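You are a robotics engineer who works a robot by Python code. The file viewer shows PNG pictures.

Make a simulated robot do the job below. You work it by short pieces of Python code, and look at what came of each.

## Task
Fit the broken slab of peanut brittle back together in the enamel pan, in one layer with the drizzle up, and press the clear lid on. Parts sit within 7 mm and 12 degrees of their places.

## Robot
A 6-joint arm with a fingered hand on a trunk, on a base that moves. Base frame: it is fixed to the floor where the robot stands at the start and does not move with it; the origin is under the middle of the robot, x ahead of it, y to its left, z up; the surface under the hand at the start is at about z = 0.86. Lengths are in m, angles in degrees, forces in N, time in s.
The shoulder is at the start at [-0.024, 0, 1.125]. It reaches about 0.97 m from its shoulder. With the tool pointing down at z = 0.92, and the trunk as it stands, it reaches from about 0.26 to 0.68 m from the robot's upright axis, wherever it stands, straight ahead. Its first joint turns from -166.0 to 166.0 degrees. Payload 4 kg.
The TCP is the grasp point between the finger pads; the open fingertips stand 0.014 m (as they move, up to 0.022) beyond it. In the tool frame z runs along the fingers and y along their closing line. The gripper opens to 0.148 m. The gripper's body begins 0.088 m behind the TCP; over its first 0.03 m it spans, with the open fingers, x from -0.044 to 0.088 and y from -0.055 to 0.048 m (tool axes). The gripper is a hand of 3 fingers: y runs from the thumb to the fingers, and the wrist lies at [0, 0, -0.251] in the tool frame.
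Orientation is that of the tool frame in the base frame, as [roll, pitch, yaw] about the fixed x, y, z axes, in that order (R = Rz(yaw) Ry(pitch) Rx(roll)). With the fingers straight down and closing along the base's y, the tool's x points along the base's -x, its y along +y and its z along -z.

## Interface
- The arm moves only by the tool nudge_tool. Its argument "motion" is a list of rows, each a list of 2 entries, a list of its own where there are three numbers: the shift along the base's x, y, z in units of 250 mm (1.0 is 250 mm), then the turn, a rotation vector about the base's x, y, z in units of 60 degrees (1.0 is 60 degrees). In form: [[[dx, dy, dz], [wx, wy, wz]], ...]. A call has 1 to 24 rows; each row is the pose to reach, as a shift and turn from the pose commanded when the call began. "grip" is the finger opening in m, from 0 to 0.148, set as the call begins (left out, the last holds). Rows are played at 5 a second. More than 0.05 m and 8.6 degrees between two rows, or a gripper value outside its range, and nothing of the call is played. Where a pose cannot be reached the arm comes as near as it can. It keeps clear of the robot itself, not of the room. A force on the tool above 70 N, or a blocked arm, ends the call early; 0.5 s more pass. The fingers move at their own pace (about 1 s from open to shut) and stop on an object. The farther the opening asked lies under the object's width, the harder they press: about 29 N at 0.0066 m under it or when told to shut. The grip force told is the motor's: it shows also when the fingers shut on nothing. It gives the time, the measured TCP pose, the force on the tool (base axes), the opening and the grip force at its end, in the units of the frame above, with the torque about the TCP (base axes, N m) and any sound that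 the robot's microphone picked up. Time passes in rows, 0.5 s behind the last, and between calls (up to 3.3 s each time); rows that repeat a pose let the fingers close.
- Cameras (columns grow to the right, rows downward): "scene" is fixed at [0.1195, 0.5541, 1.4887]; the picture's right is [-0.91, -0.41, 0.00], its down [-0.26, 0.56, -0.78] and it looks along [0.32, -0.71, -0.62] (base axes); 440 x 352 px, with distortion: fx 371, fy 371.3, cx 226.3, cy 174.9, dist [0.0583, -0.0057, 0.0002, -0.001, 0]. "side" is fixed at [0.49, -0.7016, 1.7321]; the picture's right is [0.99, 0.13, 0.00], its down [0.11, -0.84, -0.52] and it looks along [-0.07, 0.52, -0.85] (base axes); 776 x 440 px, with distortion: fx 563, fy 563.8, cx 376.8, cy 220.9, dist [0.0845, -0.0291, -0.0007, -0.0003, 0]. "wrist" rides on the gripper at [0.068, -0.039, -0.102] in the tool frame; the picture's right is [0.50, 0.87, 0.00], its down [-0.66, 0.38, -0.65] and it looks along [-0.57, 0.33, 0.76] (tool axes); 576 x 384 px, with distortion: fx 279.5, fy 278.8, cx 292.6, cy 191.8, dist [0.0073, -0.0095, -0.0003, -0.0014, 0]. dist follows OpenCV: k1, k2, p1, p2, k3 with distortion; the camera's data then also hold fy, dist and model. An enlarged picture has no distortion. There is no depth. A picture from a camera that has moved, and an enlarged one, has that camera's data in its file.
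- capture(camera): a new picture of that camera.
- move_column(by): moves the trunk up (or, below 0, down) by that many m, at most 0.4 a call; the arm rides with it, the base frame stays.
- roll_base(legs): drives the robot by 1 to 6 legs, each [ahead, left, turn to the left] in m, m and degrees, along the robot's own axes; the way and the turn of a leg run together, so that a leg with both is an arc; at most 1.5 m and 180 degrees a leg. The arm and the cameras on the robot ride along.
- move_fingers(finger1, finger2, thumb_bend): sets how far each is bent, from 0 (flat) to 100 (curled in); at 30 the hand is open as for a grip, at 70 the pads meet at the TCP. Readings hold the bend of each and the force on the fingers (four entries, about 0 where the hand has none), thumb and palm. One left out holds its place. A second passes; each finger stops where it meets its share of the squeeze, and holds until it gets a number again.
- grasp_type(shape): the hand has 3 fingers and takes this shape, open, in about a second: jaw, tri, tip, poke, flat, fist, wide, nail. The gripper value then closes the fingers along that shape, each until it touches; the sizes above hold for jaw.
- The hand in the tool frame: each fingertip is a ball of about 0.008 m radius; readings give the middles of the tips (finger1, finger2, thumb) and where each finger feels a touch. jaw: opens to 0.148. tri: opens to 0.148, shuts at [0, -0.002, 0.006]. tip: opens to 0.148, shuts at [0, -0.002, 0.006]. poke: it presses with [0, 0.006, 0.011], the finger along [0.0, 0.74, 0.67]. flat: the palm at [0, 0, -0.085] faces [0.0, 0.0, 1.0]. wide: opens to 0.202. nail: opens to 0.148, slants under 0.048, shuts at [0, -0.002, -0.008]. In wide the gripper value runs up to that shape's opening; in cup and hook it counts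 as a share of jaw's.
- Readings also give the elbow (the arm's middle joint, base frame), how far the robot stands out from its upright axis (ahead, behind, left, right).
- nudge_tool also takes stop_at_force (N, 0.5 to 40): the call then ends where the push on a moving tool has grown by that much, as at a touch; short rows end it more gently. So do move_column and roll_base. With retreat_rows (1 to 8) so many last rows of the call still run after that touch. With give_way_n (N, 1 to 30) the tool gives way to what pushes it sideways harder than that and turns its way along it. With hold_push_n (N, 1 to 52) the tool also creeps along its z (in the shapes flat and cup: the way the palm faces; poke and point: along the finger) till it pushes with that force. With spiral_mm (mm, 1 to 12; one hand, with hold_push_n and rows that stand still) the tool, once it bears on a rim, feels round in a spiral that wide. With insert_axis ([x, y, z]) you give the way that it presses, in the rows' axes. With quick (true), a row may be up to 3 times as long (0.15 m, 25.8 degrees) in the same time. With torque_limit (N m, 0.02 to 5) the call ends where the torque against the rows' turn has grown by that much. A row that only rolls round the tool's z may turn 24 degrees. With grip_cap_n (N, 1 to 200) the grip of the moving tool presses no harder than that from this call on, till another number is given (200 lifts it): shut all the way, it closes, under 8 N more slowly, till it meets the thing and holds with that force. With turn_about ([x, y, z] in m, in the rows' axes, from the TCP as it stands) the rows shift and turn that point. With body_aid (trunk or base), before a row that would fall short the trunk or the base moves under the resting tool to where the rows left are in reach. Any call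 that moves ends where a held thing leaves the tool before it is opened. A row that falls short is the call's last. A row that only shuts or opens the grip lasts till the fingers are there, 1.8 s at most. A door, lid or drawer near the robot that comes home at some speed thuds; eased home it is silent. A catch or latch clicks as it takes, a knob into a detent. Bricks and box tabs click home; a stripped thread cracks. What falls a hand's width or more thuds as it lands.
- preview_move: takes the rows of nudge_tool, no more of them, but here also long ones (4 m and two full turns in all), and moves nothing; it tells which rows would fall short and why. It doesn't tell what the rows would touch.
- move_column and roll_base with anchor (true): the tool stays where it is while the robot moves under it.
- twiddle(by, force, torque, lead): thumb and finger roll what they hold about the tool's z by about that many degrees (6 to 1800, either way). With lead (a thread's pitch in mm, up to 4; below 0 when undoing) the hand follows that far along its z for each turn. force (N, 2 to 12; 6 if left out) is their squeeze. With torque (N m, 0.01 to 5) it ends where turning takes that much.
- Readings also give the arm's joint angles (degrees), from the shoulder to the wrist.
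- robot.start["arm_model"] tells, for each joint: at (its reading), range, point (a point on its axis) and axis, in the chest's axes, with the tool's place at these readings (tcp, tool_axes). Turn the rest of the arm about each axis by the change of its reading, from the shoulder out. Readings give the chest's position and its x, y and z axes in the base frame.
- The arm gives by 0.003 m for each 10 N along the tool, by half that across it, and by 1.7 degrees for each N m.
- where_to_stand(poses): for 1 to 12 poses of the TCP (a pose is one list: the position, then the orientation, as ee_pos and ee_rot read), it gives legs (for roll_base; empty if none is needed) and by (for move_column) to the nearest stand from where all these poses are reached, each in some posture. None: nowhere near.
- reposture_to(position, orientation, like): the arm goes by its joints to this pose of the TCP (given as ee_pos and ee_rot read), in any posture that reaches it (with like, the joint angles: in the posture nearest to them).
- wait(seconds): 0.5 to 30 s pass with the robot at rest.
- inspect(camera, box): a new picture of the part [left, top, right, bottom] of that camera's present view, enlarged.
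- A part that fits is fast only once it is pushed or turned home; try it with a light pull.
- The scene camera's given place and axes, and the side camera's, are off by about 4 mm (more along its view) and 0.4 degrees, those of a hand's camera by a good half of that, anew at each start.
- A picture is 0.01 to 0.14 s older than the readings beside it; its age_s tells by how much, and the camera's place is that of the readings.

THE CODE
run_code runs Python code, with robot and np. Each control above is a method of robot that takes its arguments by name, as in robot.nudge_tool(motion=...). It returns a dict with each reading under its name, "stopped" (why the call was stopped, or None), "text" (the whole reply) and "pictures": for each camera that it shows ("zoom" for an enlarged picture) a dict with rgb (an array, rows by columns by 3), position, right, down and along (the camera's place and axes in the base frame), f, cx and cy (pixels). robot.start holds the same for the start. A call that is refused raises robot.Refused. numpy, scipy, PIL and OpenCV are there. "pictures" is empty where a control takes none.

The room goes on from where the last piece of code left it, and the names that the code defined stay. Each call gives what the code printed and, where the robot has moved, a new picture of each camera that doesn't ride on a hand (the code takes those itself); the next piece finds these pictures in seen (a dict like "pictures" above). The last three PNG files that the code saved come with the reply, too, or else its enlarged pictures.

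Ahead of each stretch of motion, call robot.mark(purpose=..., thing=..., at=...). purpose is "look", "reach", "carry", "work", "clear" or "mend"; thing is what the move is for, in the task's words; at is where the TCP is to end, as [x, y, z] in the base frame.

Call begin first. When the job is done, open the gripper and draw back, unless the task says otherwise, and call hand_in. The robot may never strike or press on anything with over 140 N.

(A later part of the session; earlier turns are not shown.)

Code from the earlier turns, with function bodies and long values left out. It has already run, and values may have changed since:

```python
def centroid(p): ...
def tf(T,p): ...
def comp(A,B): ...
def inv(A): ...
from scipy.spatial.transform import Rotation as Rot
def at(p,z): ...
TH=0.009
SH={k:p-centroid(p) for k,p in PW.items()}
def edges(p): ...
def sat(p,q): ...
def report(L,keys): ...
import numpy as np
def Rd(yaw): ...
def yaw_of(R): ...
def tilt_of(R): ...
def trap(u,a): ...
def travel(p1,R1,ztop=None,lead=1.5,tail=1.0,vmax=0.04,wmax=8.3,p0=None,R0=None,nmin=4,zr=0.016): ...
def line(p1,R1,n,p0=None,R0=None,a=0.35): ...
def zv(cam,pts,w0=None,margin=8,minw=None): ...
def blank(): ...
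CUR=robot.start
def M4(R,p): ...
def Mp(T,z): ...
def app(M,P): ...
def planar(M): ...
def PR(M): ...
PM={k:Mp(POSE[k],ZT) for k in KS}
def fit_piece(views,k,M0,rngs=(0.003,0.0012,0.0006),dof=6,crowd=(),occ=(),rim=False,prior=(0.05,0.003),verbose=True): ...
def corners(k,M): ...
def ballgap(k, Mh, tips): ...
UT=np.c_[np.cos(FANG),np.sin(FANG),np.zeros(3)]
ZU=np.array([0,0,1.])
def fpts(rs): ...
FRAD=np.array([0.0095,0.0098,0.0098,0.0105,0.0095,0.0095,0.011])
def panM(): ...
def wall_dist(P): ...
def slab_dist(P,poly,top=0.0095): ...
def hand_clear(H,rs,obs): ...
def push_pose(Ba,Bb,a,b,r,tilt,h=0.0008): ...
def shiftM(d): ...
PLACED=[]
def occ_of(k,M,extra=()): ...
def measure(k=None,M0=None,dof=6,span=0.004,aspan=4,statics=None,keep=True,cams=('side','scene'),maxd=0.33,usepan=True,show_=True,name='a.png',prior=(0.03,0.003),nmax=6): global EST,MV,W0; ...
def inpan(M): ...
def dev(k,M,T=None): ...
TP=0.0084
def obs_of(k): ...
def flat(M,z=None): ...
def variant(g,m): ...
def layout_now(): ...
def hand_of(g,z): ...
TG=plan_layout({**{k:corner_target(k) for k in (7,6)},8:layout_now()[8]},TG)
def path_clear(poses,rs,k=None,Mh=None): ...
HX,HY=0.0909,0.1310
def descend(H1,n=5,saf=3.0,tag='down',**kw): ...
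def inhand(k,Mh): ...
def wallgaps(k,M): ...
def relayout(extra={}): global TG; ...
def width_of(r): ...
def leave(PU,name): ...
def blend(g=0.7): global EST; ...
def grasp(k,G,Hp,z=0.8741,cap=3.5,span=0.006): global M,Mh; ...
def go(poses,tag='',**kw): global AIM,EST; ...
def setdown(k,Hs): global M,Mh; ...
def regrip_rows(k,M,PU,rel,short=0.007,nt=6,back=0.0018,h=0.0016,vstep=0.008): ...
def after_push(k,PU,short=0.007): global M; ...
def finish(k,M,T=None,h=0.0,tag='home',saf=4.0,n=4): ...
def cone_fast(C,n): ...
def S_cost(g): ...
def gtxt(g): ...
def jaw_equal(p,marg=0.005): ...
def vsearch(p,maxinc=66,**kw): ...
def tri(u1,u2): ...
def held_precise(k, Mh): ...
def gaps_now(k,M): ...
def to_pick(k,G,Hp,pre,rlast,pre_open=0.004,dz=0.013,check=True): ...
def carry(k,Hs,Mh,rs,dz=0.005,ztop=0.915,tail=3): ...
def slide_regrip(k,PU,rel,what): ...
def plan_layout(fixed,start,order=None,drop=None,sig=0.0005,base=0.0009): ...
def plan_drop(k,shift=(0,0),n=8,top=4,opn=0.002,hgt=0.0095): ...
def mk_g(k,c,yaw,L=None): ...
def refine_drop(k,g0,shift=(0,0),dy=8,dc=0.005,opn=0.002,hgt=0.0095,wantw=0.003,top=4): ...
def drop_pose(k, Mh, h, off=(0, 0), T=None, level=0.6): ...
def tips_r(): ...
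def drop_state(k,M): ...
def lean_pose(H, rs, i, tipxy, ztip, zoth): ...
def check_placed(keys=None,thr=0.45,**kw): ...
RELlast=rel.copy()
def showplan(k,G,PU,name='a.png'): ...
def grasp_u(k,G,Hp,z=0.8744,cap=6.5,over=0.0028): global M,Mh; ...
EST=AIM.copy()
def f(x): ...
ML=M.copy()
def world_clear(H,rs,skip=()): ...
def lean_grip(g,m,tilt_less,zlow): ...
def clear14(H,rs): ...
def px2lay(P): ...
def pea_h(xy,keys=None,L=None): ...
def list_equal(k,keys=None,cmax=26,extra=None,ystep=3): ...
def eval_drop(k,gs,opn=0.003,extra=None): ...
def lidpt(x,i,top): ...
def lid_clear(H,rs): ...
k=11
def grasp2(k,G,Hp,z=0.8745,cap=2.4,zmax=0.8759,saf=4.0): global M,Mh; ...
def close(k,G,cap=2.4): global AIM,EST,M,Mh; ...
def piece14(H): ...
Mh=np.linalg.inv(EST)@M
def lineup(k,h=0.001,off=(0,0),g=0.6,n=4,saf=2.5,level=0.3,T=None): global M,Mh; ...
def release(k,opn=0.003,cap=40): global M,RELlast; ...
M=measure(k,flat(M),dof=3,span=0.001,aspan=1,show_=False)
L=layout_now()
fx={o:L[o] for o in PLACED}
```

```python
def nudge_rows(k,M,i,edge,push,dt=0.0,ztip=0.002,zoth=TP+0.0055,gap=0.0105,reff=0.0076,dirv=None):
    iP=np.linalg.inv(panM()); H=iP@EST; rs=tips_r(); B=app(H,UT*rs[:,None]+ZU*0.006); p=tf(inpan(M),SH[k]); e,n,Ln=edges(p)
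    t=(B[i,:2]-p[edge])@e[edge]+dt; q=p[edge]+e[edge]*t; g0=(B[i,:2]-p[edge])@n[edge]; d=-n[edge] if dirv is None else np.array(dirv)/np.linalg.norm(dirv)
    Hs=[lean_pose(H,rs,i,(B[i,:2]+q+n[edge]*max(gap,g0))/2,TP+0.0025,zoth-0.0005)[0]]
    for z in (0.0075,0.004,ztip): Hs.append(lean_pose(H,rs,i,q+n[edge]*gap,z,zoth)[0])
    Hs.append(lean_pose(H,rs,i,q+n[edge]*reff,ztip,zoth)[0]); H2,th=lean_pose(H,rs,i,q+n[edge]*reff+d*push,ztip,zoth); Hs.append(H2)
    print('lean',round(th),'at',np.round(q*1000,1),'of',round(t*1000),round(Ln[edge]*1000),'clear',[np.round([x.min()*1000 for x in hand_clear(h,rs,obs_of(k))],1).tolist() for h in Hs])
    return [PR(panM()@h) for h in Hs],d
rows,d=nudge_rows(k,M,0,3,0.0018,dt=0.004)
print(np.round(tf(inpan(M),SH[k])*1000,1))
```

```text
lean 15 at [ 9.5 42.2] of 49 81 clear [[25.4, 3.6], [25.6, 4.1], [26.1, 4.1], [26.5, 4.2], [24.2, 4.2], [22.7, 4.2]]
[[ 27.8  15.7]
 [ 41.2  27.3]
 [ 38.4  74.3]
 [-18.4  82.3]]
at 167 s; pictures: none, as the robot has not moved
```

```python
robot.mark(purpose='work',thing='nudge piece of brittle (11) against its neighbours',at=[float(x) for x in rows[-1][0]])
go(rows,'nudge',stop_at_force=3.5)
M=measure(k,panM()@Mp(TG[k],TP),dof=3,span=0.002,aspan=3); print(dev(k,M),gaps_now(k,M),ballgap(k,np.linalg.inv(EST)@M,np.array(CUR['fingertips'])),CUR.get('touch'))
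```

```text
nudge t 168.5 pos [0.3342, -0.1866, 0.8885] rot [-172.9, 12.7, 66.6] F [1.1, 1.5, 0.0] w 0.0449 gf 0.0 bend [57.0, 58.0, 58.0] r [32.1 30.2 31.4] z [6.4 5.7 6. ] ff [1.0, 0.0, 0.0, 0.1, 0.0, 0.0] j7 48.0 
hand [ 333.78 -184.97  887.86] yaw 65.80 tilt [-8.69 11.56] | -aim [-0.6  -1.06 -0.52] [ 0.05  0.03 -0.05] | -read [0.1 0.4 0.1] | st [9, 15, 8, 12, 14, 13] n 24+[5, 8] res 0.04/0.24 sd [0.06 0.12 0.14]
 piece 11: ztop 873.00 tilt [0. 0.] sd [0.13 0.07 0.09]
[ 0.26  0.2  -0.25] ({3: np.float64(3.84), 9: np.float64(0.49), 15: np.float64(0.5)}, {}) (array([ 6.31, 10.  , 16.91]), array([ 0.65, 13.16, 12.61])) [[0.022, 0.0138, 0.0072], None, None]
at 169 s; pictures: scene, side, a.png
```

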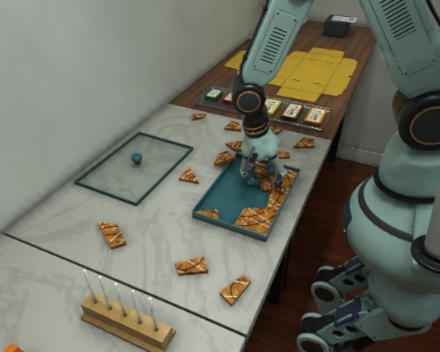

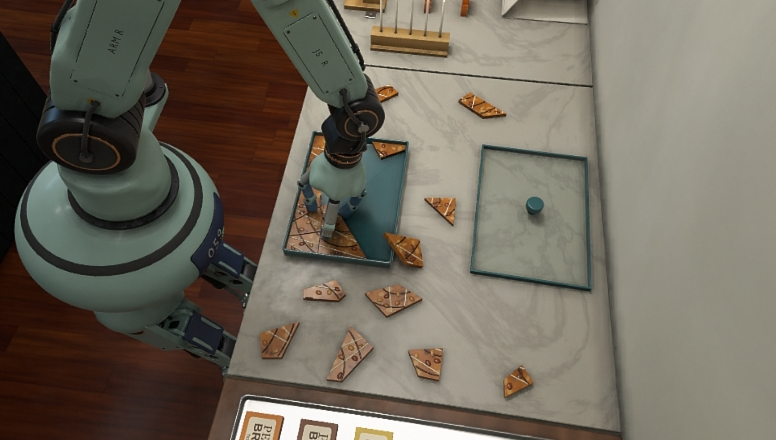

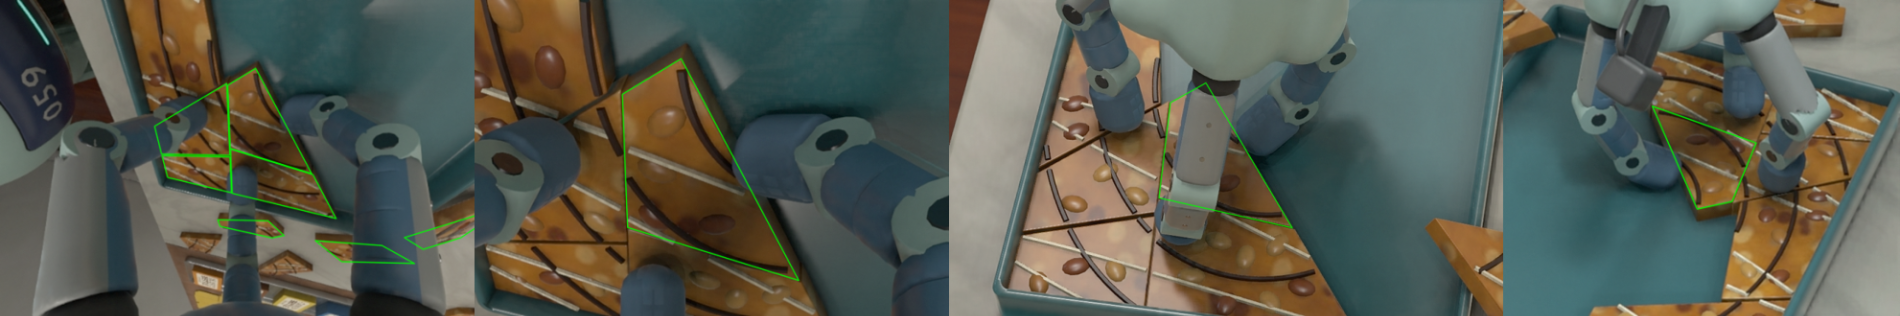

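```python
PM[11]=flat(M); PLACED.append(11); PUlast={'d':d}; RELlast=tips_r(); relayout()
k=14; vs=[zv(c,corners(14,ML)) for c in ('side','scene')]; ML,inf=fit_piece(vs,14,ML,rngs=(0.0015,0.0008,0.0005),occ=occ_of(14,ML)); PM[14]=ML.copy()
L=layout_now(); iP=np.linalg.inv(panM()); gs=list_equal(14,cmax=8)
g=[x for x in gs if x['yaw']==72][0]
for tl in (5,7,9):
    gv,H2,hz=lean_grip(g,1,tl,0.0012); tb,wl,ot=world_clear(H2,gv['r']+0.003,skip=(14,))
    print(tl,gv['j'],'yaw',round(yaw_of(PR(H2)[1])),'tips over piece top',np.round(hz*1000,1),'table',np.round(tb*1000,1),'rim',np.round(wl*1000,1),'other',round(ot*1000,1),clear14(H2,gv['r']+0.003))
blank()
```

```text
14 dev [0.8 0.6] 0.7 {15: 1.6, 17: 0.4, 0: 0.3, 11: 2.0}
17 dev [-0.1  1.6] 0.5 {2: 1.4, 11: 2.4, 14: 0.4, 16: 0.9, 0: 0.6}
16 dev [-0.3  1.5] 0.2 {2: 1.9, 4: 1.4, 17: 0.9, 0: 0.4, 1: 2.5}
fit 14: n 11 edges [0, 1, 2, 3] res 0.05/0.30 moved [-0.34  0.19 -0.18] rot [-3.89  3.47  0.06] ztop 880.88 sd [0.16 0.11 0.09 0.06 0.05 0.07]
yaw 69 r [33. 33. 33.] edges [0 3 2] inc [ 2.  8. 22.] marg [16. 27. 17.] cone 6 bary [0.38 0.4  0.21] peanut [0. 0. 0.]
yaw 72 r [33. 33. 33.] edges [0 3 2] inc [ 5. 11. 19.] marg [15. 29. 19.] cone 2 bary [0.37 0.4  0.23] peanut [0. 0. 0.]
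yaw 75 r [33. 33. 33.] edges [0 3 2] inc [ 8. 14. 16.] marg [14. 31. 21.] cone 2 bary [0.36 0.39 0.25] peanut [0. 0. 0.]
yaw 78 r [33. 33. 33.] edges [0 3 2] inc [11. 17. 13.] marg [13. 34. 23.] cone 6 bary [0.35 0.38 0.26] peanut [0. 0. 0.]
5 [2 0 3] yaw 23 tips over piece top [8.3 3.5 5.1] table [ 1.8 27.8 19.4] rim [56.4  9.3  8.9] other 33.1 [4.4 3.1 3.4]
7 [2 0 3] yaw 23 tips over piece top [8.2 1.4 3.6] table [ 1.9 25.9 18.1] rim [56.3  7.2  7.8] other 32.0 [4.2 2.9 3.1]
9 [2 0 3] yaw 23 tips over piece top [ 8.  -0.7  2.1] table [ 1.9 23.9 16.7] rim [56.1  5.1  6.8] other 30.9 [4.  2.9 2.9]
at 169 s; pictures: z.png
```

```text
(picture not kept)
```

```python
Cn=corners(14,ML); print(np.round(Cn*1000,1),np.degrees(np.arccos(ML[2,2])))
q=SH[14]; qq=np.vstack([q+(np.roll(q,-1,0)-q)*u for u in np.arange(0,1,0.01)]); und=at(qq,-TH)
def piece_at(u,az=-3):
    A,B=Cn[6],Cn[7]; ax=(B-A); ax[2]=0; ax/=np.linalg.norm(ax); sh=np.array([np.cos(np.radians(az)),np.sin(np.radians(az)),0])*u; last=None
    for th in np.arange(-1,30,0.1):
        X=M4(Rot.from_rotvec(-ax*np.radians(th)),[0,0,0]); X[:3,3]=A-X[:3,:3]@A+sh; Mx=X@ML
        if Mx[2,2]<ML[2,2]-0.02 and th>3: X=None; break
        if wall_dist(app(iP@Mx,und)).min()<0.0002 or Mx[2,2]>0.99995:
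            if last is not None: return last
        last=Mx
    return last
print(round(wall_dist(app(iP@ML,und)).min()*1000,2))
for u in np.arange(0,0.05,0.005): Mx=piece_at(u); print(round(u*1000),round(np.degrees(np.arccos(Mx[2,2])),1),np.round(corners(14,Mx)[4]*1000,1))
```

```text
[[ 440.3 -215.6  902.4]
 [ 484.2 -259.6  883.5]
 [ 511.8 -253.9  867.7]
 [ 500.5 -201.6  867.7]
 [ 436.3 -216.5  895.3]
 [ 480.2 -260.4  876.3]
 [ 507.9 -254.8  860.5]
 [ 496.6 -202.5  860.5]] 29.32131436209787
0.59
0 28.8 [ 436.  -216.5  894.7]
5 26.2 [ 439.6 -217.1  891.9]
10 23.7 [ 443.3 -217.6  889.1]
15 21.8 [ 447.4 -218.1  886.9]
20 20.1 [ 451.6 -218.5  884.9]
25 18.6 [ 456.  -218.9  883.2]
30 4.5 [ 457.6 -219.9  866.1]
35 0.6 [ 462.4 -220.2  861.3]
40 0.6 [ 467.4 -220.5  861.3]
45 0.6 [ 472.4 -220.7  861.3]
at 169 s; pictures: none, as the robot has not moved
```

```python
gv=variant(g,1); rs=np.full(3,0.0365); p14=SH[14]; e,n,Ln=edges(p14)
# V contact of fingers 2 (edge 0) and thumb (edge 3) in the piece's own frame
Tg=L[14]; Hrel0=np.linalg.inv(Mp(Tg,TP))@hand_of(gv,0.0144); tp=app(Hrel0,UT*rs[:,None]+ZU*0.006)
sv=np.linalg.solve(np.array([n[0],n[3]]),[0.0077-(tp[1,:2]-p14[0])@n[0],0.0077-(tp[2,:2]-p14[3])@n[3]]); Hrel=shiftM(sv)@Hrel0; print(np.round(sv*1000,1))
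def vpose(Mx,hz=0.0005,zlow=0.0045):
    H=Mx@Hrel; H[:3,3]+=Mx[:3,2]*hz; T=app(H,UT*rs[:,None]+ZU*0.006); ax=T[2]-T[1]; ax/=np.linalg.norm(ax)
    for th in np.arange(0,25,0.25):
        for sg in (1,-1):
            X=M4(Rot.from_rotvec(sg*ax*np.radians(th)),[0,0,0]); X[:3,3]=T[1]-X[:3,:3]@T[1]
            if app(X,T)[0,2]>0.8607+0.008+zlow: return X@H
    return H
HV=[vpose(piece_at(u)) for u in (0,0.006,0.012,0.018,0.024,0.027)]
for H in HV:
    tb,wl,ot=world_clear(H,rs,skip=(14,)); print(np.round(H[:3,3]*1000,1),round(yaw_of(PR(H)[1])),np.round(np.degrees(tilt_of(PR(H)[1])),1) if abs(tilt_of(PR(H)[1])).max()<1 else np.round(tilt_of(PR(H)[1]),1),'table',np.round(tb*1000,1),'rim',np.round(wl*1000,1),'other',round(ot*1000,1),'lid',lid_clear(H,rs).min())
Hend=vpose(piece_at(0.038),hz=0.004); print(np.round(Hend[:3,3]*1000,1),world_clear(Hend,rs,skip=(14,)),lid_clear(Hend,rs))
```

```text
[7.9 4.1]
[ 496.8 -230.7  886.1] 25 [-7.9 11.7 -0. ] table [ 5.6 21.5 11.4] rim [66.2  9.9 12.7] other 26.9 lid 36.7
[ 501.5 -231.4  885.2] 25 [-7.  10.3 -0. ] table [ 5.5 19.6 10.5] rim [71.1 13.5 17.7] other 25.9 lid 32.7
[ 506.4 -232.   884.4] 24 [-6.3  9.  -0. ] table [ 5.6 17.9  9.7] rim [76.3 17.9 22.8] other 25.8 lid 28.8
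[ 511.6 -232.5  883.7] 24 [-5.7  7.8 -0. ] table [ 5.6 16.5  9.1] rim [81.7 22.1 28.2] other 26.5 lid 24.8
[ 516.9 -233.   883.2] 24 [-5.2  6.7 -0. ] table [ 5.8 15.2  8.5] rim [87.2 26.6 33.5] other 27.2 lid 21.1
[ 519.4 -233.3  882.8] 24 [-4.9  5.9 -0. ] table [ 5.9 14.4  8.1] rim [89.8 28.8 36. ] other 27.5 lid 19.6
[ 525.9 -235.3  879.1] (array([0.00582797, 0.00576984, 0.00559826]), array([0.09696669, 0.02924481, 0.04208712]), np.float64(0.021773910799757427)) [16.4 80.7 74. ]
at 169 s; pictures: none, as the robot has not moved
```

```python
Hst=HV[0].copy(); Hst[:3,3]+=[-0.0045,0.0003,0.001]; Hov=Hst.copy(); Hov[:3,3]+=Hst[:3,2]*-0.016
pre=leave(PUlast,'piece of brittle (11)'); p1,R1=PR(Hov)
poses=list(pre)+travel(p1,R1,ztop=0.932,lead=0.6,tail=2,p0=pre[-1][0],R0=pre[-1][1],zr=0.012)
print(len(poses),path_clear(poses,rs),[int(clear14(M4(R,p),rs).min()) for p,R in poses],clear14(Hst,rs),world_clear(Hst,rs,skip=(14,)))
assert min(clear14(M4(R,p),rs).min() for p,R in poses)>3
robot.mark(purpose='mend',thing='piece of brittle (14), fallen against the rim',at=[float(x) for x in Hst[:3,3]])
go(pre[:2],'leave') if False else None
go(poses,'over',grip=width_of(rs[0])) if hand_clear(iP@EST,rs,obs_of(14))[1][1:].min()>0.002 else print('check')
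measure(); check_placed(name=None)
```

```text
14 [18 21 27 34 39 47 47 29 28 36 35 36 22 16] [69, 72, 75, 78, 78, 66, 39, 17, 19, 25, 28, 28, 14, 7] [10.   2.7  1.1] (array([0.00664195, 0.02248879, 0.01237142]), array([0.06169094, 0.00639032, 0.00816512]), np.float64(0.027676131288991955))
over t 171.8 pos [0.4943, -0.23, 0.902] rot [177.7, 13.9, 24.2] F [0.2, 0.1, 0.6] w 0.0578 gf 0.1 bend [55.0, 55.0, 55.0] r [35.1 36.4 36.5] z [4.4 6.2 6.1] ff [0.0, 0.1, 0.1, 0.0, 0.0, 0.0] j7 75.0 
hand [ 494.12 -229.33  902.08] yaw 24.61 tilt [-7.91 11.69] | -aim [-1.43 -1.14 -0.53] [-0.08 -0.05 -0.18] | -read [-0.1 -0.4  0.2] | st [14, 13, 15, 11, 12, 8] n 23+[0, 0] res 0.05/0.21 sd [0.15 0.14 0.12]
pan: n 33 sides [0, 1, 2, 3] res 0.051 moved [0.   0.01 0.01] []
8 dev [ 0.25  0.26 -0.02] change [ 0.23  0.26 -0.01] n 6 [0, 1, 2, 3] res 0.08/0.24 
7 dev [-0.08 -0.02 -0.04] change [-0.07 -0.02 -0.03] n 6 [0, 1, 2, 3] res 0.11/0.19 
6 dev [-0.07  0.04 -0.04] change [-0.06  0.03 -0.03] n 7 [0, 2, 3] res 0.08/0.20 
5 dev [-0.04 -0.04 -0.05] change [-0.04 -0.04 -0.04] n 7 [0, 1, 2, 3] res 0.08/0.25 
3 dev [ 0.03 -0.16 -0.03] change [ 0.02 -0.16 -0.02] n 6 [0, 1, 2, 3] res 0.05/0.20 
9 dev [0.23 0.14 0.29] change [0.22 0.14 0.3 ] n 7 [0, 1, 2, 3] res 0.12/0.24 
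15 dev [-0.16  0.27  0.02] change [-0.18  0.26  0.03] n 8 [0, 1, 2, 3] res 0.07/0.26 
11 dev [0.08 0.03 0.14] change [0.07 0.03 0.15] n 10 [0, 1, 2, 3] res 0.10/0.35
at 172 s; pictures: scene, side, a.png
```

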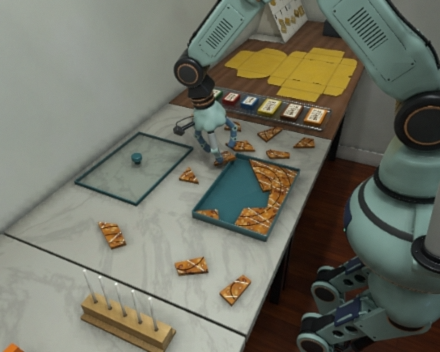

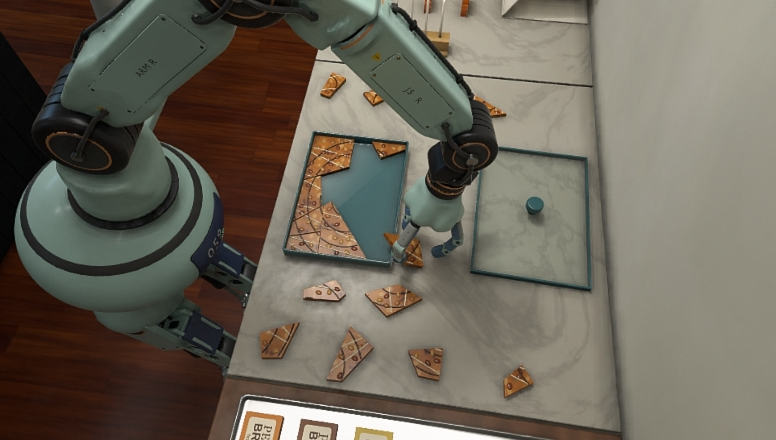

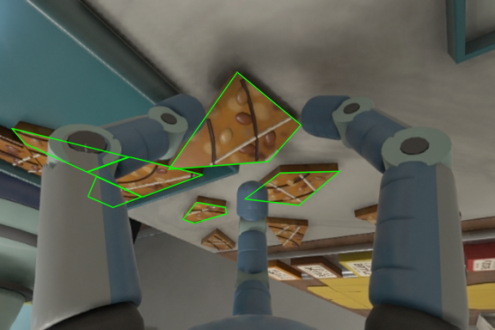

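```python
Hs1=Hst.copy(); Hs1[:3,3]+=[-0.001,0.001,0]; Hm=Hs1.copy(); Hm[:3,3]=(Hs1[:3,3]+Hov[:3,3])/2+[-0.001,0.0005,0]
Hd=Hend.copy(); Hd[:3,3]+=[-0.009,0.0005,-0.0005]; He=Hend.copy(); He[:3,3]+=[0,0,-0.001]
seq=[Hm,Hs1]+HV+[Hd,He]; blend(0.6)
robot.mark(purpose='mend',thing='slide piece of brittle (14) off the rim onto the table',at=[float(x) for x in He[:3,3]])
r=go([PR(H) for H in seq],'slide off',stop_at_force=4); print(r.get('sound'))
M=measure(k,piece_at(0.038),dof=6,span=0.008,aspan=12); print(np.round(corners(k,M)*1000,1))
```

```text
slide off t 174.8 pos [0.5252, -0.236, 0.8784] rot [180.0, 0.1, 23.6] F [-1.3, -0.1, 0.9] w 0.0585 gf 0.1 bend [55.0, 55.0, 54.0] r [35.1 37.2 36.5] z [4.4 5.7 6.1] ff [0.0, 0.2, 0.0, 0.0, 0.3, 0.0] j7 64.1 
None
hand [ 525.45 -235.33  877.87] yaw 23.62 tilt [ 0.08 -0.03] | -aim [-0.48  0.01 -0.26] [0.24 0.1  0.12] | -read [-0.  -0.7 -0.1] | st [13, 15, 18, 12, 17, 8] n 17+[4, 11] res 0.04/0.28 sd [0.14 0.23 0.26]
 piece 14: ztop 868.98 tilt [-0.05  0.16] sd [0.23 0.16 0.11 0.08 0.07 0.08]
[[ 465.9 -216.5  869.1]
 [ 512.  -262.4  869. ]
 [ 543.9 -257.8  868.9]
 [ 535.9 -204.9  868.9]
 [ 465.9 -216.6  860.9]
 [ 511.9 -262.4  860.8]
 [ 543.9 -257.8  860.7]
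 [ 535.8 -204.9  860.7]]
at 175 s; pictures: scene, side, a.png
```

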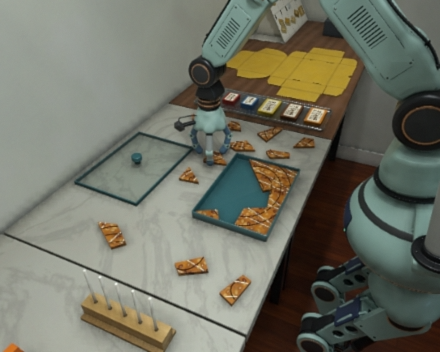

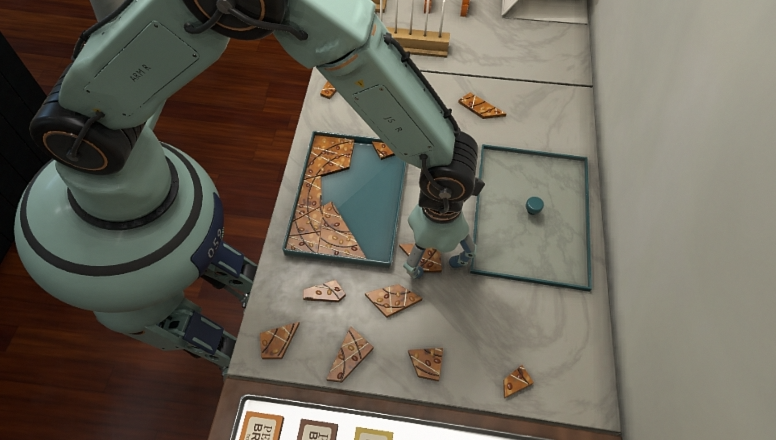

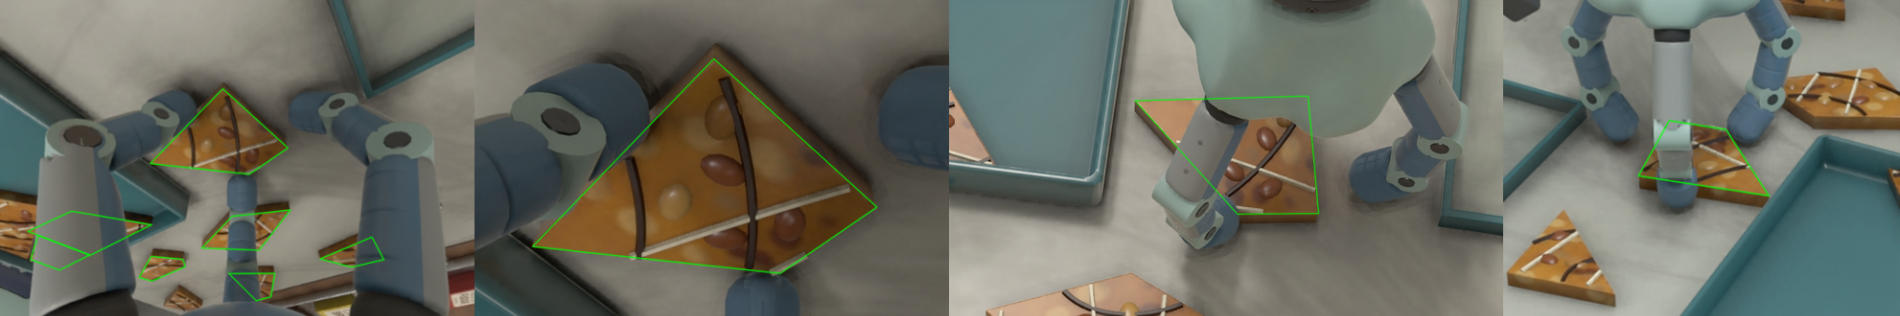

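```python
PM[k]=M4(Rot.from_euler('z',planar(M)[0]),[M[0,3],M[1,3],0.8691]); G=gv
Hp=PM[k]@Hrel0; print(np.round(Hp[:3,3],4),yaw_of(PR(Hp)[1]),world_clear(Hp,rs,skip=(14,)))
robot.mark(purpose='reach',thing='piece of brittle (14)',at=[float(x) for x in Hp[:3,3]])
H1=Hp.copy(); H1[2,3]=0.8749; blend(0.5); go(line(*PR(H1),3),'centre',stop_at_force=4); measure(show_=False); print(CUR.get('touch'))
if EST[2,3]<0.8759: close(k,G,2.4)
else: blank()
```

```text
[ 0.5168 -0.2326  0.8751] 19.97886830757569 (array([0.0017, 0.0017, 0.0017]), array([0.08752078, 0.0169818 , 0.03477444]), np.float64(0.01863108219771669))
centre t 175.7 pos [0.5174, -0.2326, 0.875] rot [-180.0, -0.1, 19.8] F [0.4, 0.1, -0.4] w 0.0585 gf 0.1 bend [55.0, 55.0, 54.0] r [35.1 36.8 36.5] z [4.4 5.2 6.1] ff [0.0, 0.0, 0.0, 0.0, 0.1, 0.1] j7 68.3 
hand [ 517.04 -231.62  875.53] yaw 19.88 tilt [ 0.03 -0.15] | -aim [0.21 0.95 0.63] [ 0.03 -0.15 -0.1 ] | -read [-0.3 -0.2  0. ] | st [14, 13, 15, 18, 12, 8] n 20+[0, 0] res 0.06/0.30 sd [0.1  0.12 0.18]
None
close t 176.7 pos [0.5176, -0.2327, 0.8745] rot [-180.0, -0.1, 19.8] F [0.7, 0.7, 0.2] w 0.0482 gf 2.3 bend [57.0, 57.0, 57.0] r [31.1 32.2 31.5] z [4.7 5.7 6.2] ff [1.4, 1.4, 0.1, 0.0, 1.1, 0.0] j7 68.3 
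hand [ 517.49 -231.51  875.2 ] yaw 19.92 tilt [ 0.06 -0.11] | -aim [ 0.44  0.11 -0.32] [0.03 0.04 0.04] | -read [ 0.  -0.2 -0. ] | st [13, 15, 18, 12, 8, 17] n 18+[6, 9] res 0.05/0.32 sd [0.13 0.16 0.17]
 piece 14: ztop 869.05 tilt [-0.11  0.13] sd [0.24 0.2  0.16 0.1  0.09 0.09]
in hand [-3.74 -0.45  6.14] [ 1.7971e+02 -6.0000e-02  6.4240e+01] tips (array([5.99, 7.01, 7.98]), array([1.58, 0.3 , 0.  ]))
shift [ 1.03 -0.05 -0.05] 0.9
at 177 s; pictures: scene, side, a.png
```

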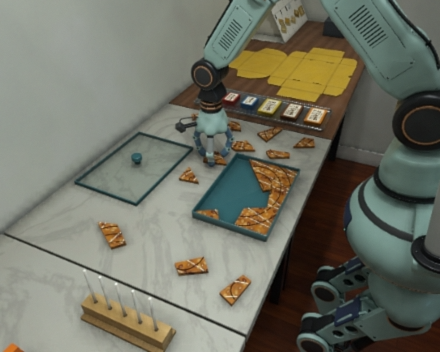

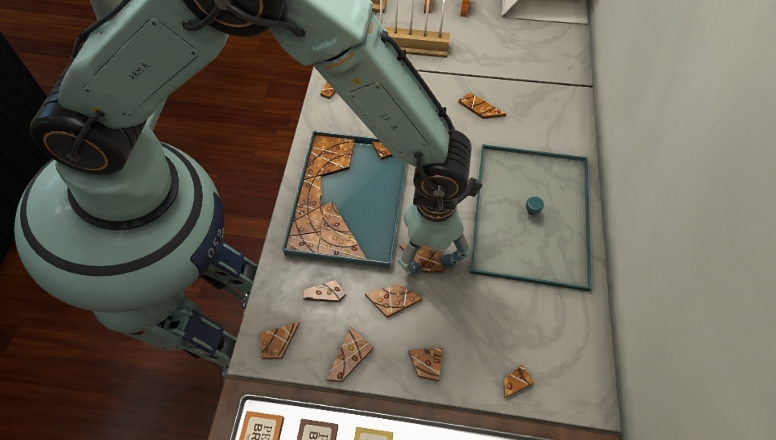

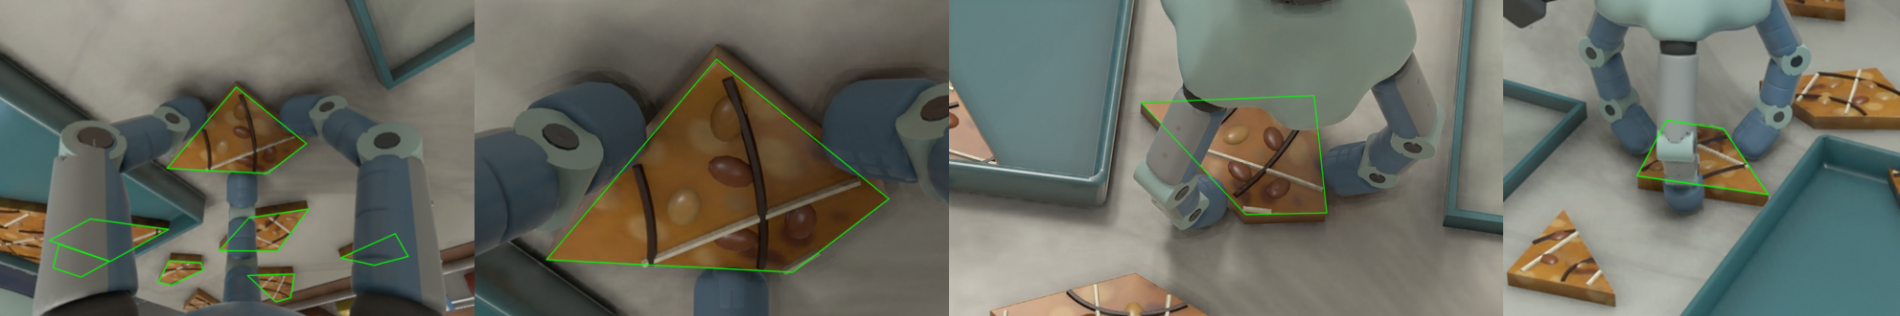

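```python
def hand_flat(k,Mh,T=None):
    H=Mp(TG[k] if T is None else T,TP)@np.linalg.inv(Mh); return M4(Rd(yaw_of(PR(H)[1])),H[:3,3])
def set_spot(k,H0,rel,angs,cw=0.0035,co=0.0035,smin=0.02,pc=0.003):
    best=[]; obs=obs_of(k); L=layout_now()
    for ang in angs:
        d=np.array([np.cos(np.radians(ang)),np.sin(np.radians(ang))])
        for s in np.arange(smin,0.11,0.002):
            a,b=hand_clear(shiftM(-d*s)@H0,rel,obs); p=tf(TG[k],SH[k])-d*s
            if a.min()>cw and b.min()>co and min(sat(p,tf(L[o],SH[o])) for o in PLACED)>pc and (abs(p)<[HX-pc,HY-pc]).all(): best.append((round(s,3),ang)); break
    return sorted(best)
def edge_push(k,edge,a,b,t,rp,tilt,h=0.0018,reff=0.0078):
    p=tf(TG[k],SH[k]); e,n,Ln=edges(p); sep=rp*np.sqrt(3); A=p[edge]+e[edge]*t+n[edge]*reff; B=A+e[edge]*sep
    for Ba,Bb,aa,bb in ((A,B,a,b),):
        H=push_pose(Ba,Bb,aa,bb,np.full(3,rp),tilt,h)
    return dict(Ba=A,Bb=B,a=a,b=b,rp=np.full(3,rp),tilt=tilt,H=H)
H0=hand_flat(k,Mh); rel=np.full(3,0.0352); print(set_spot(k,H0,rel,range(100,126,2)))
p=tf(TG[k],SH[k]); print(np.round(p*1000,1),np.round(centroid(p)*1000,1))
for rp,tilt in ((0.02,20),(0.017,22),(0.02,18)):
    for t in (0.022,0.024,0.026,0.028):
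        PU=edge_push(k,3,0,2,t,rp,tilt); B=app(PU['H'],UT*rp+ZU*0.006); print(rp,tilt,t,np.round(B*1000,1).tolist(),[np.round(x.min()*1000,1) for x in hand_clear(PU['H'],PU['rp'],obs_of(k))],round(yaw_of(PR(panM()@PU['H'])[1])))
```

```text
[(np.float64(0.096), 110), (np.float64(0.102), 112), (np.float64(0.106), 108)]
[[-18.1  78.8]
 [-57.4 130.7]
 [-89.7 130.5]
 [-89.   77. ]] [-62.4 101. ]
0.02 20 0.022 [[-66.8, 69.8, 9.8], [-50.2, 98.4, 20.1], [-32.2, 70.7, 9.8]] [np.float64(-1.1), np.float64(8.3)] 61
0.02 20 0.024 [[-64.8, 69.9, 9.8], [-48.2, 98.5, 20.1], [-30.2, 70.7, 9.8]] [np.float64(0.6), np.float64(6.7)] 61
0.02 20 0.026 [[-62.8, 69.9, 9.8], [-46.2, 98.5, 20.1], [-28.2, 70.8, 9.8]] [np.float64(2.5), np.float64(5.0)] 61
0.02 20 0.028 [[-60.8, 70.0, 9.8], [-44.2, 98.6, 20.1], [-26.2, 70.8, 9.8]] [np.float64(4.3), np.float64(3.4)] 61
0.017 22 0.022 [[-66.8, 69.8, 9.8], [-52.7, 93.8, 19.4], [-37.4, 70.6, 9.8]] [np.float64(-2.1), np.float64(12.1)] 61
0.017 22 0.024 [[-64.8, 69.9, 9.8], [-50.7, 93.9, 19.4], [-35.4, 70.6, 9.8]] [np.float64(-0.3), np.float64(10.6)] 61
0.017 22 0.026 [[-62.8, 69.9, 9.8], [-48.7, 93.9, 19.4], [-33.4, 70.7, 9.8]] [np.float64(1.6), np.float64(9.2)] 61
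0.017 22 0.028 [[-60.8, 70.0, 9.8], [-46.7, 94.0, 19.4], [-31.4, 70.7, 9.8]] [np.float64(3.5), np.float64(7.7)] 61
0.02 18 0.022 [[-66.8, 69.8, 9.8], [-50.2, 98.8, 19.1], [-32.2, 70.7, 9.8]] [np.float64(-0.9), np.float64(8.3)] 61
0.02 18 0.024 [[-64.8, 69.9, 9.8], [-48.2, 98.8, 19.1], [-30.2, 70.7, 9.8]] [np.float64(0.8), np.float64(6.6)] 61
0.02 18 0.026 [[-62.8, 69.9, 9.8], [-46.2, 98.9, 19.1], [-28.2, 70.8, 9.8]] [np.float64(2.6), np.float64(5.0)] 61
0.02 18 0.028 [[-60.8, 70.0, 9.8], [-44.2, 98.9, 19.1], [-26.2, 70.8, 9.8]] [np.float64(4.5), np.float64(3.4)] 61
at 177 s; pictures: none, as the robot has not moved
```

```python
dd=np.array([np.cos(np.radians(110)),np.sin(np.radians(110))]); Hs=panM()@shiftM(-dd*0.097)@H0; blend(0.4)
r=carry(k,Hs,Mh,rel,dz=0.006,ztop=0.912)
M=measure(k,lambda E:E@Mh); Mh=np.linalg.inv(EST)@M; inhand(k,Mh); print(dev(k,M),gaps_now(k,M))
```

```text
11 clear [ 9  8  7 14 15 15 15 21 23 13  8]
carry t 179.3 pos [0.3976, -0.1371, 0.8842] rot [180.0, 0.3, 10.6] F [0.4, 0.2, -0.3] w 0.0479 gf 2.3 bend [58.0, 57.0, 57.0] r [31.1 32.2 31.5] z [4.7 5.7 6.2] ff [1.3, 1.8, 0.0, 0.1, 1.3, 0.0] j7 95.8 
hand [ 397.03 -136.09  884.39] yaw 10.64 tilt [0.03 0.17] | -aim [ 0.89  1.66 -0.77] [0.03 0.17 0.1 ] | -read [ 0.4  0.2 -0.3] | st [11, 15, 3, 5, 9, 8] n 26+[6, 9] res 0.05/0.23 sd [0.09 0.09 0.1 ]
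 piece 14: ztop 878.47 tilt [ 0.53 -0.05] sd [0.19 0.19 0.15 0.1  0.07 0.08]
in hand [-3.48 -0.77  5.93] [-179.53   -0.28   64.87] tips (array([5.92, 7.32, 7.59]), array([ 1.2 ,  0.5 , -0.53]))
[ 32.15 -93.17  -0.54] ({}, {('y', 1): [93.56, 93.37], ('x', -1): [33.65, 33.82]})
at 179 s; pictures: scene, side, a.png
```

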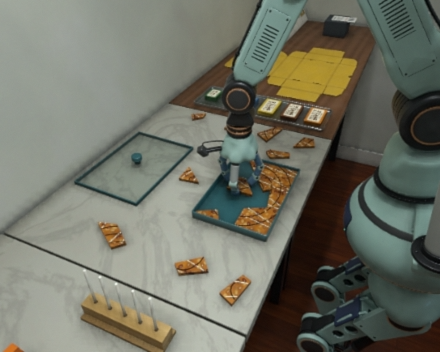

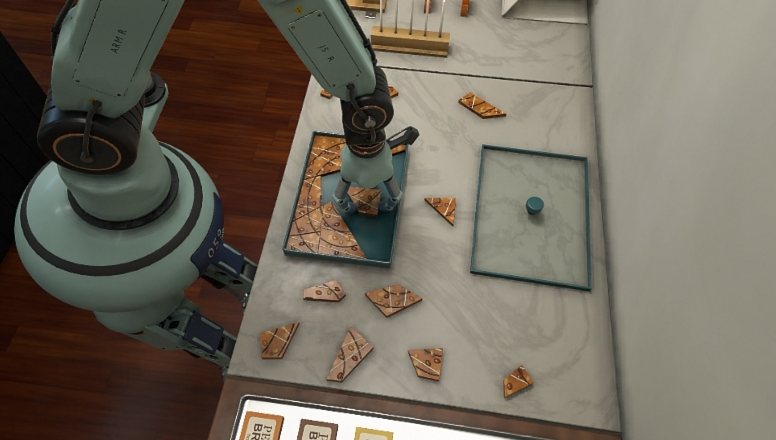

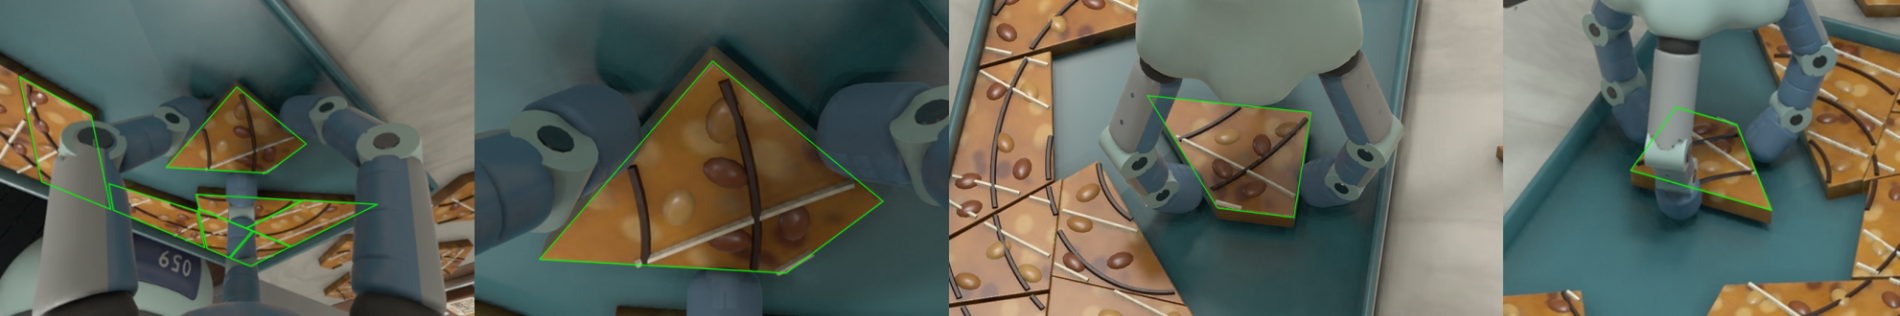

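```python
setdown(k,Hs)
PU=edge_push(k,3,0,2,0.027,0.02,20)
def hop_rows(k,M,PU,rel,short=0.009,back=0.004,h=0.0019,vstep=0.012,up=0.0145):
    iP=np.linalg.inv(panM()); H=iP@EST; T=inpan(M); a,b=PU['a'],PU['b']; rp=PU['rp']; rel=np.broadcast_to(rel,3)
    X=comp(T,inv(TG[k])); d=np.array(TG[k][1:])-T[1:]; dist=np.linalg.norm(d); d/=dist; PU['d']=d
    A1,B1=tf(X,PU['Ba'])-d*back,tf(X,PU['Bb'])-d*back
    Hu=H.copy(); Hu[2,3]=0.0142+up; H1=push_pose(A1,B1,a,b,rp,PU['tilt']*0.6,up-0.001)
    pu,Ru=PR(Hu); p1,R1=PR(H1); n=max(4,int(np.ceil(np.degrees((R1*Ru.inv()).magnitude())/11)))
    Hh=H.copy(); Hh[2,3]+=0.006
    A=[H,Hh,Hu]+[M4(R,p) for p,R in line(p1,R1,n,pu,Ru,a=0.15)]
    B=[push_pose(A1,B1,a,b,rp,PU['tilt']*0.8,up-0.003),push_pose(A1,B1,a,b,rp,PU['tilt'],0.006),push_pose(A1,B1,a,b,rp,PU['tilt'],h)]
    A2,B2=PU['Ba']-d*short,PU['Bb']-d*short; n=max(3,int(np.ceil((dist-short)/vstep))+1)
    for u in trap(np.arange(1,n+1)/n,0.3): B.append(push_pose(A1+(A2-A1)*u,B1+(B2-B1)*u,a,b,rp,PU['tilt'],h))
    obs=obs_of(k); p=tf(T,SH[k])
    for o,rs in ((A,rel),(B,rp)):
        cl=np.array([[hand_clear(x,rs,obs)[0].min(),min(0.099,hand_clear(x,rs,obs)[1].min())] for x in o])
        print(len(o),'clear wall/laid',np.round(cl.min(0)*1000,1),'to piece',[np.round((slab_dist(app(x,fpts(rs)),p,0.0084)-FRAD).min(1)*1000,1).tolist() for x in (o if o is A else o[:3])])
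    return [PR(panM()@x) for x in A],[PR(panM()@x) for x in B]
A,B=hop_rows(k,M,PU,rel,short=0.016)
```

```text
set t 180.4 pos [0.3962, -0.1392, 0.8789] rot [180.0, 0.3, 10.6] F [-0.6, -0.4, -0.3] w 0.0479 gf 2.6 bend [58.0, 57.0, 57.0] r [31.1 32.2 31.5] z [4.7 5.7 6.2] ff [1.2, 1.9, 0.0, 0.0, 1.3, 0.1] j7 95.9 
hand [ 396.18 -136.58  879.43] yaw 10.66 tilt [0.03 0.18] | -aim [0.03 1.17 0.81] [0.03 0.18 0.12] | -read [0.2 0.9 0.2] | st [11, 15, 3, 9, 5, 8] n 26+[6, 10] res 0.06/0.21 sd [0.09 0.1  0.1 ]
 piece 14: ztop 873.47 tilt [0. 0.] sd [0.15 0.1  0.07 0.09]
in hand [-3.59 -0.84  5.97] [-1.7987e+02  1.3000e-01  6.4890e+01] tips (array([6.05, 7.26, 7.55]), array([ 1.16,  0.32, -0.21]))
[ 33.12 -92.71  -0.54]
8 clear wall/laid [4.2 6.3] to piece [[2.1, 2.4, 3.3], [4.2, 4.6, 5.4], [9.8, 10.1, 10.6], [8.5, 11.0, 11.8], [6.3, 11.8, 13.4], [4.9, 12.5, 14.3], [8.6, 13.5, 14.4], [14.2, 14.6, 15.0]]
11 clear wall/laid [8.6 8.8] to piece [[8.0, 11.5, 8.0], [4.8, 8.1, 4.8], [3.5, 4.0, 3.5]]
at 180 s; pictures: scene, side, a.png
```

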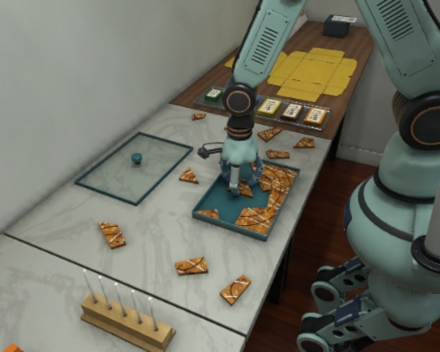

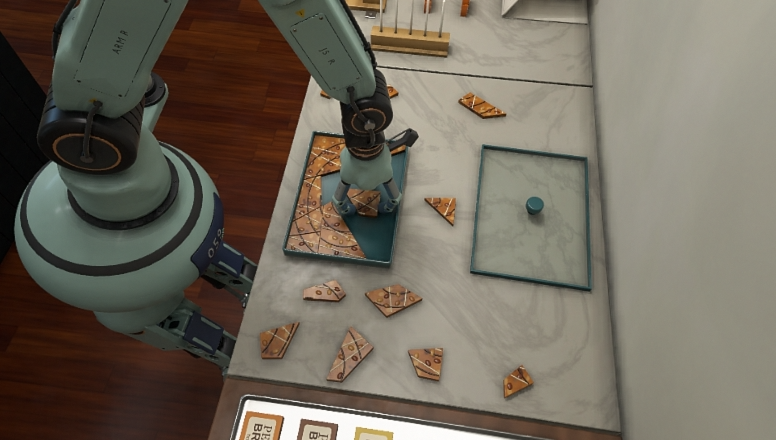

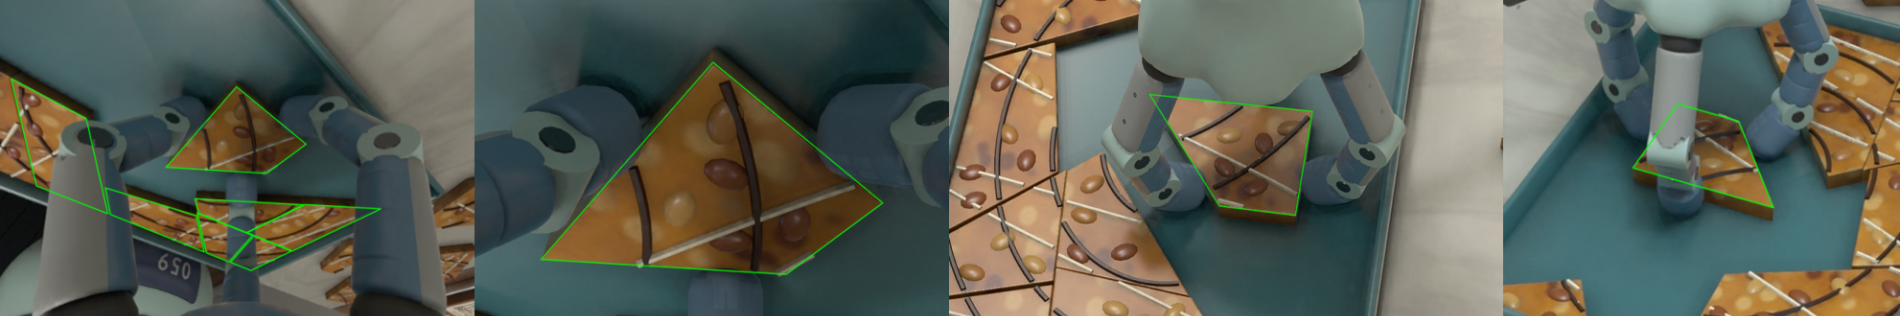

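```python
A,B=hop_rows(k,M,PU,rel,short=0.016,h=0.0026,vstep=0.011)
robot.mark(purpose='work',thing='slide piece of brittle (14) into the corner',at=[float(x) for x in (panM()@PU['H'])[:3,3]])
go(A,'hop',grip=width_of(rel[0]),grip_cap_n=40,quick=True); go(B,'push',grip=width_of(PU['rp'][0]))
after_push(k,PU,short=0.016); print(gaps_now(k,M),CUR.get('touch'))
```

```text
8 clear wall/laid [4.2 6.3] to piece [[2.1, 2.4, 3.3], [4.2, 4.6, 5.4], [9.8, 10.1, 10.6], [8.5, 11.0, 11.8], [6.3, 11.8, 13.4], [4.9, 12.5, 14.3], [8.6, 13.5, 14.4], [14.2, 14.6, 15.0]]
12 clear wall/laid [8.8 8.9] to piece [[8.0, 11.5, 8.0], [4.8, 8.1, 4.8], [3.6, 4.7, 3.6]]
hop t 182.9 pos [0.3739, -0.1143, 0.8936] rot [174.0, 10.2, 59.8] F [-0.1, 0.8, -0.5] w 0.0547 gf 0.0 bend [55.0, 55.0, 55.0] r [35.3 35.1 35.1] z [5.3 5.6 6.1] ff [0.0, 0.1, 0.0, 0.1, 0.0, 0.0] j7 79.5 
push t 185.8 pos [0.4032, -0.1929, 0.886] rot [169.4, 16.9, 59.5] F [0.1, 1.6, 5.9] w 0.0236 gf 0.1 bend [60.0, 64.0, 64.0] r [25.  19.3 19.5] z [7.8 6.3 5.9] ff [5.5, 0.1, 0.0, 0.0, 0.0, 0.0] j7 82.5 
hand [ 402.68 -191.64  885.4 ] yaw 61.00 tilt [-19.75  -0.76] | -aim [ 0.61 -0.73  1.15] [ 0.25 -0.4   0.11] | -read [ 0.2 -0.5 -0.3] | st [15, 11, 9, 8, 12, 13] n 26+[4, 5] res 0.04/0.21 sd [0.1  0.16 0.09]
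 piece 14: ztop 873.00 tilt [0. 0.] sd [0.16 0.12 0.08]
[  2.47 -14.84   2.76] (array([ 8.99, -8.33,  9.03]), array([ 1.01, 13.01,  3.38]))
({}, {('y', 1): [14.98, 16.64], ('x', -1): [2.3, 5.55]}) [[0.0244, 0.0086, 0.017], None, None]
at 186 s; pictures: scene, side, a.png
```

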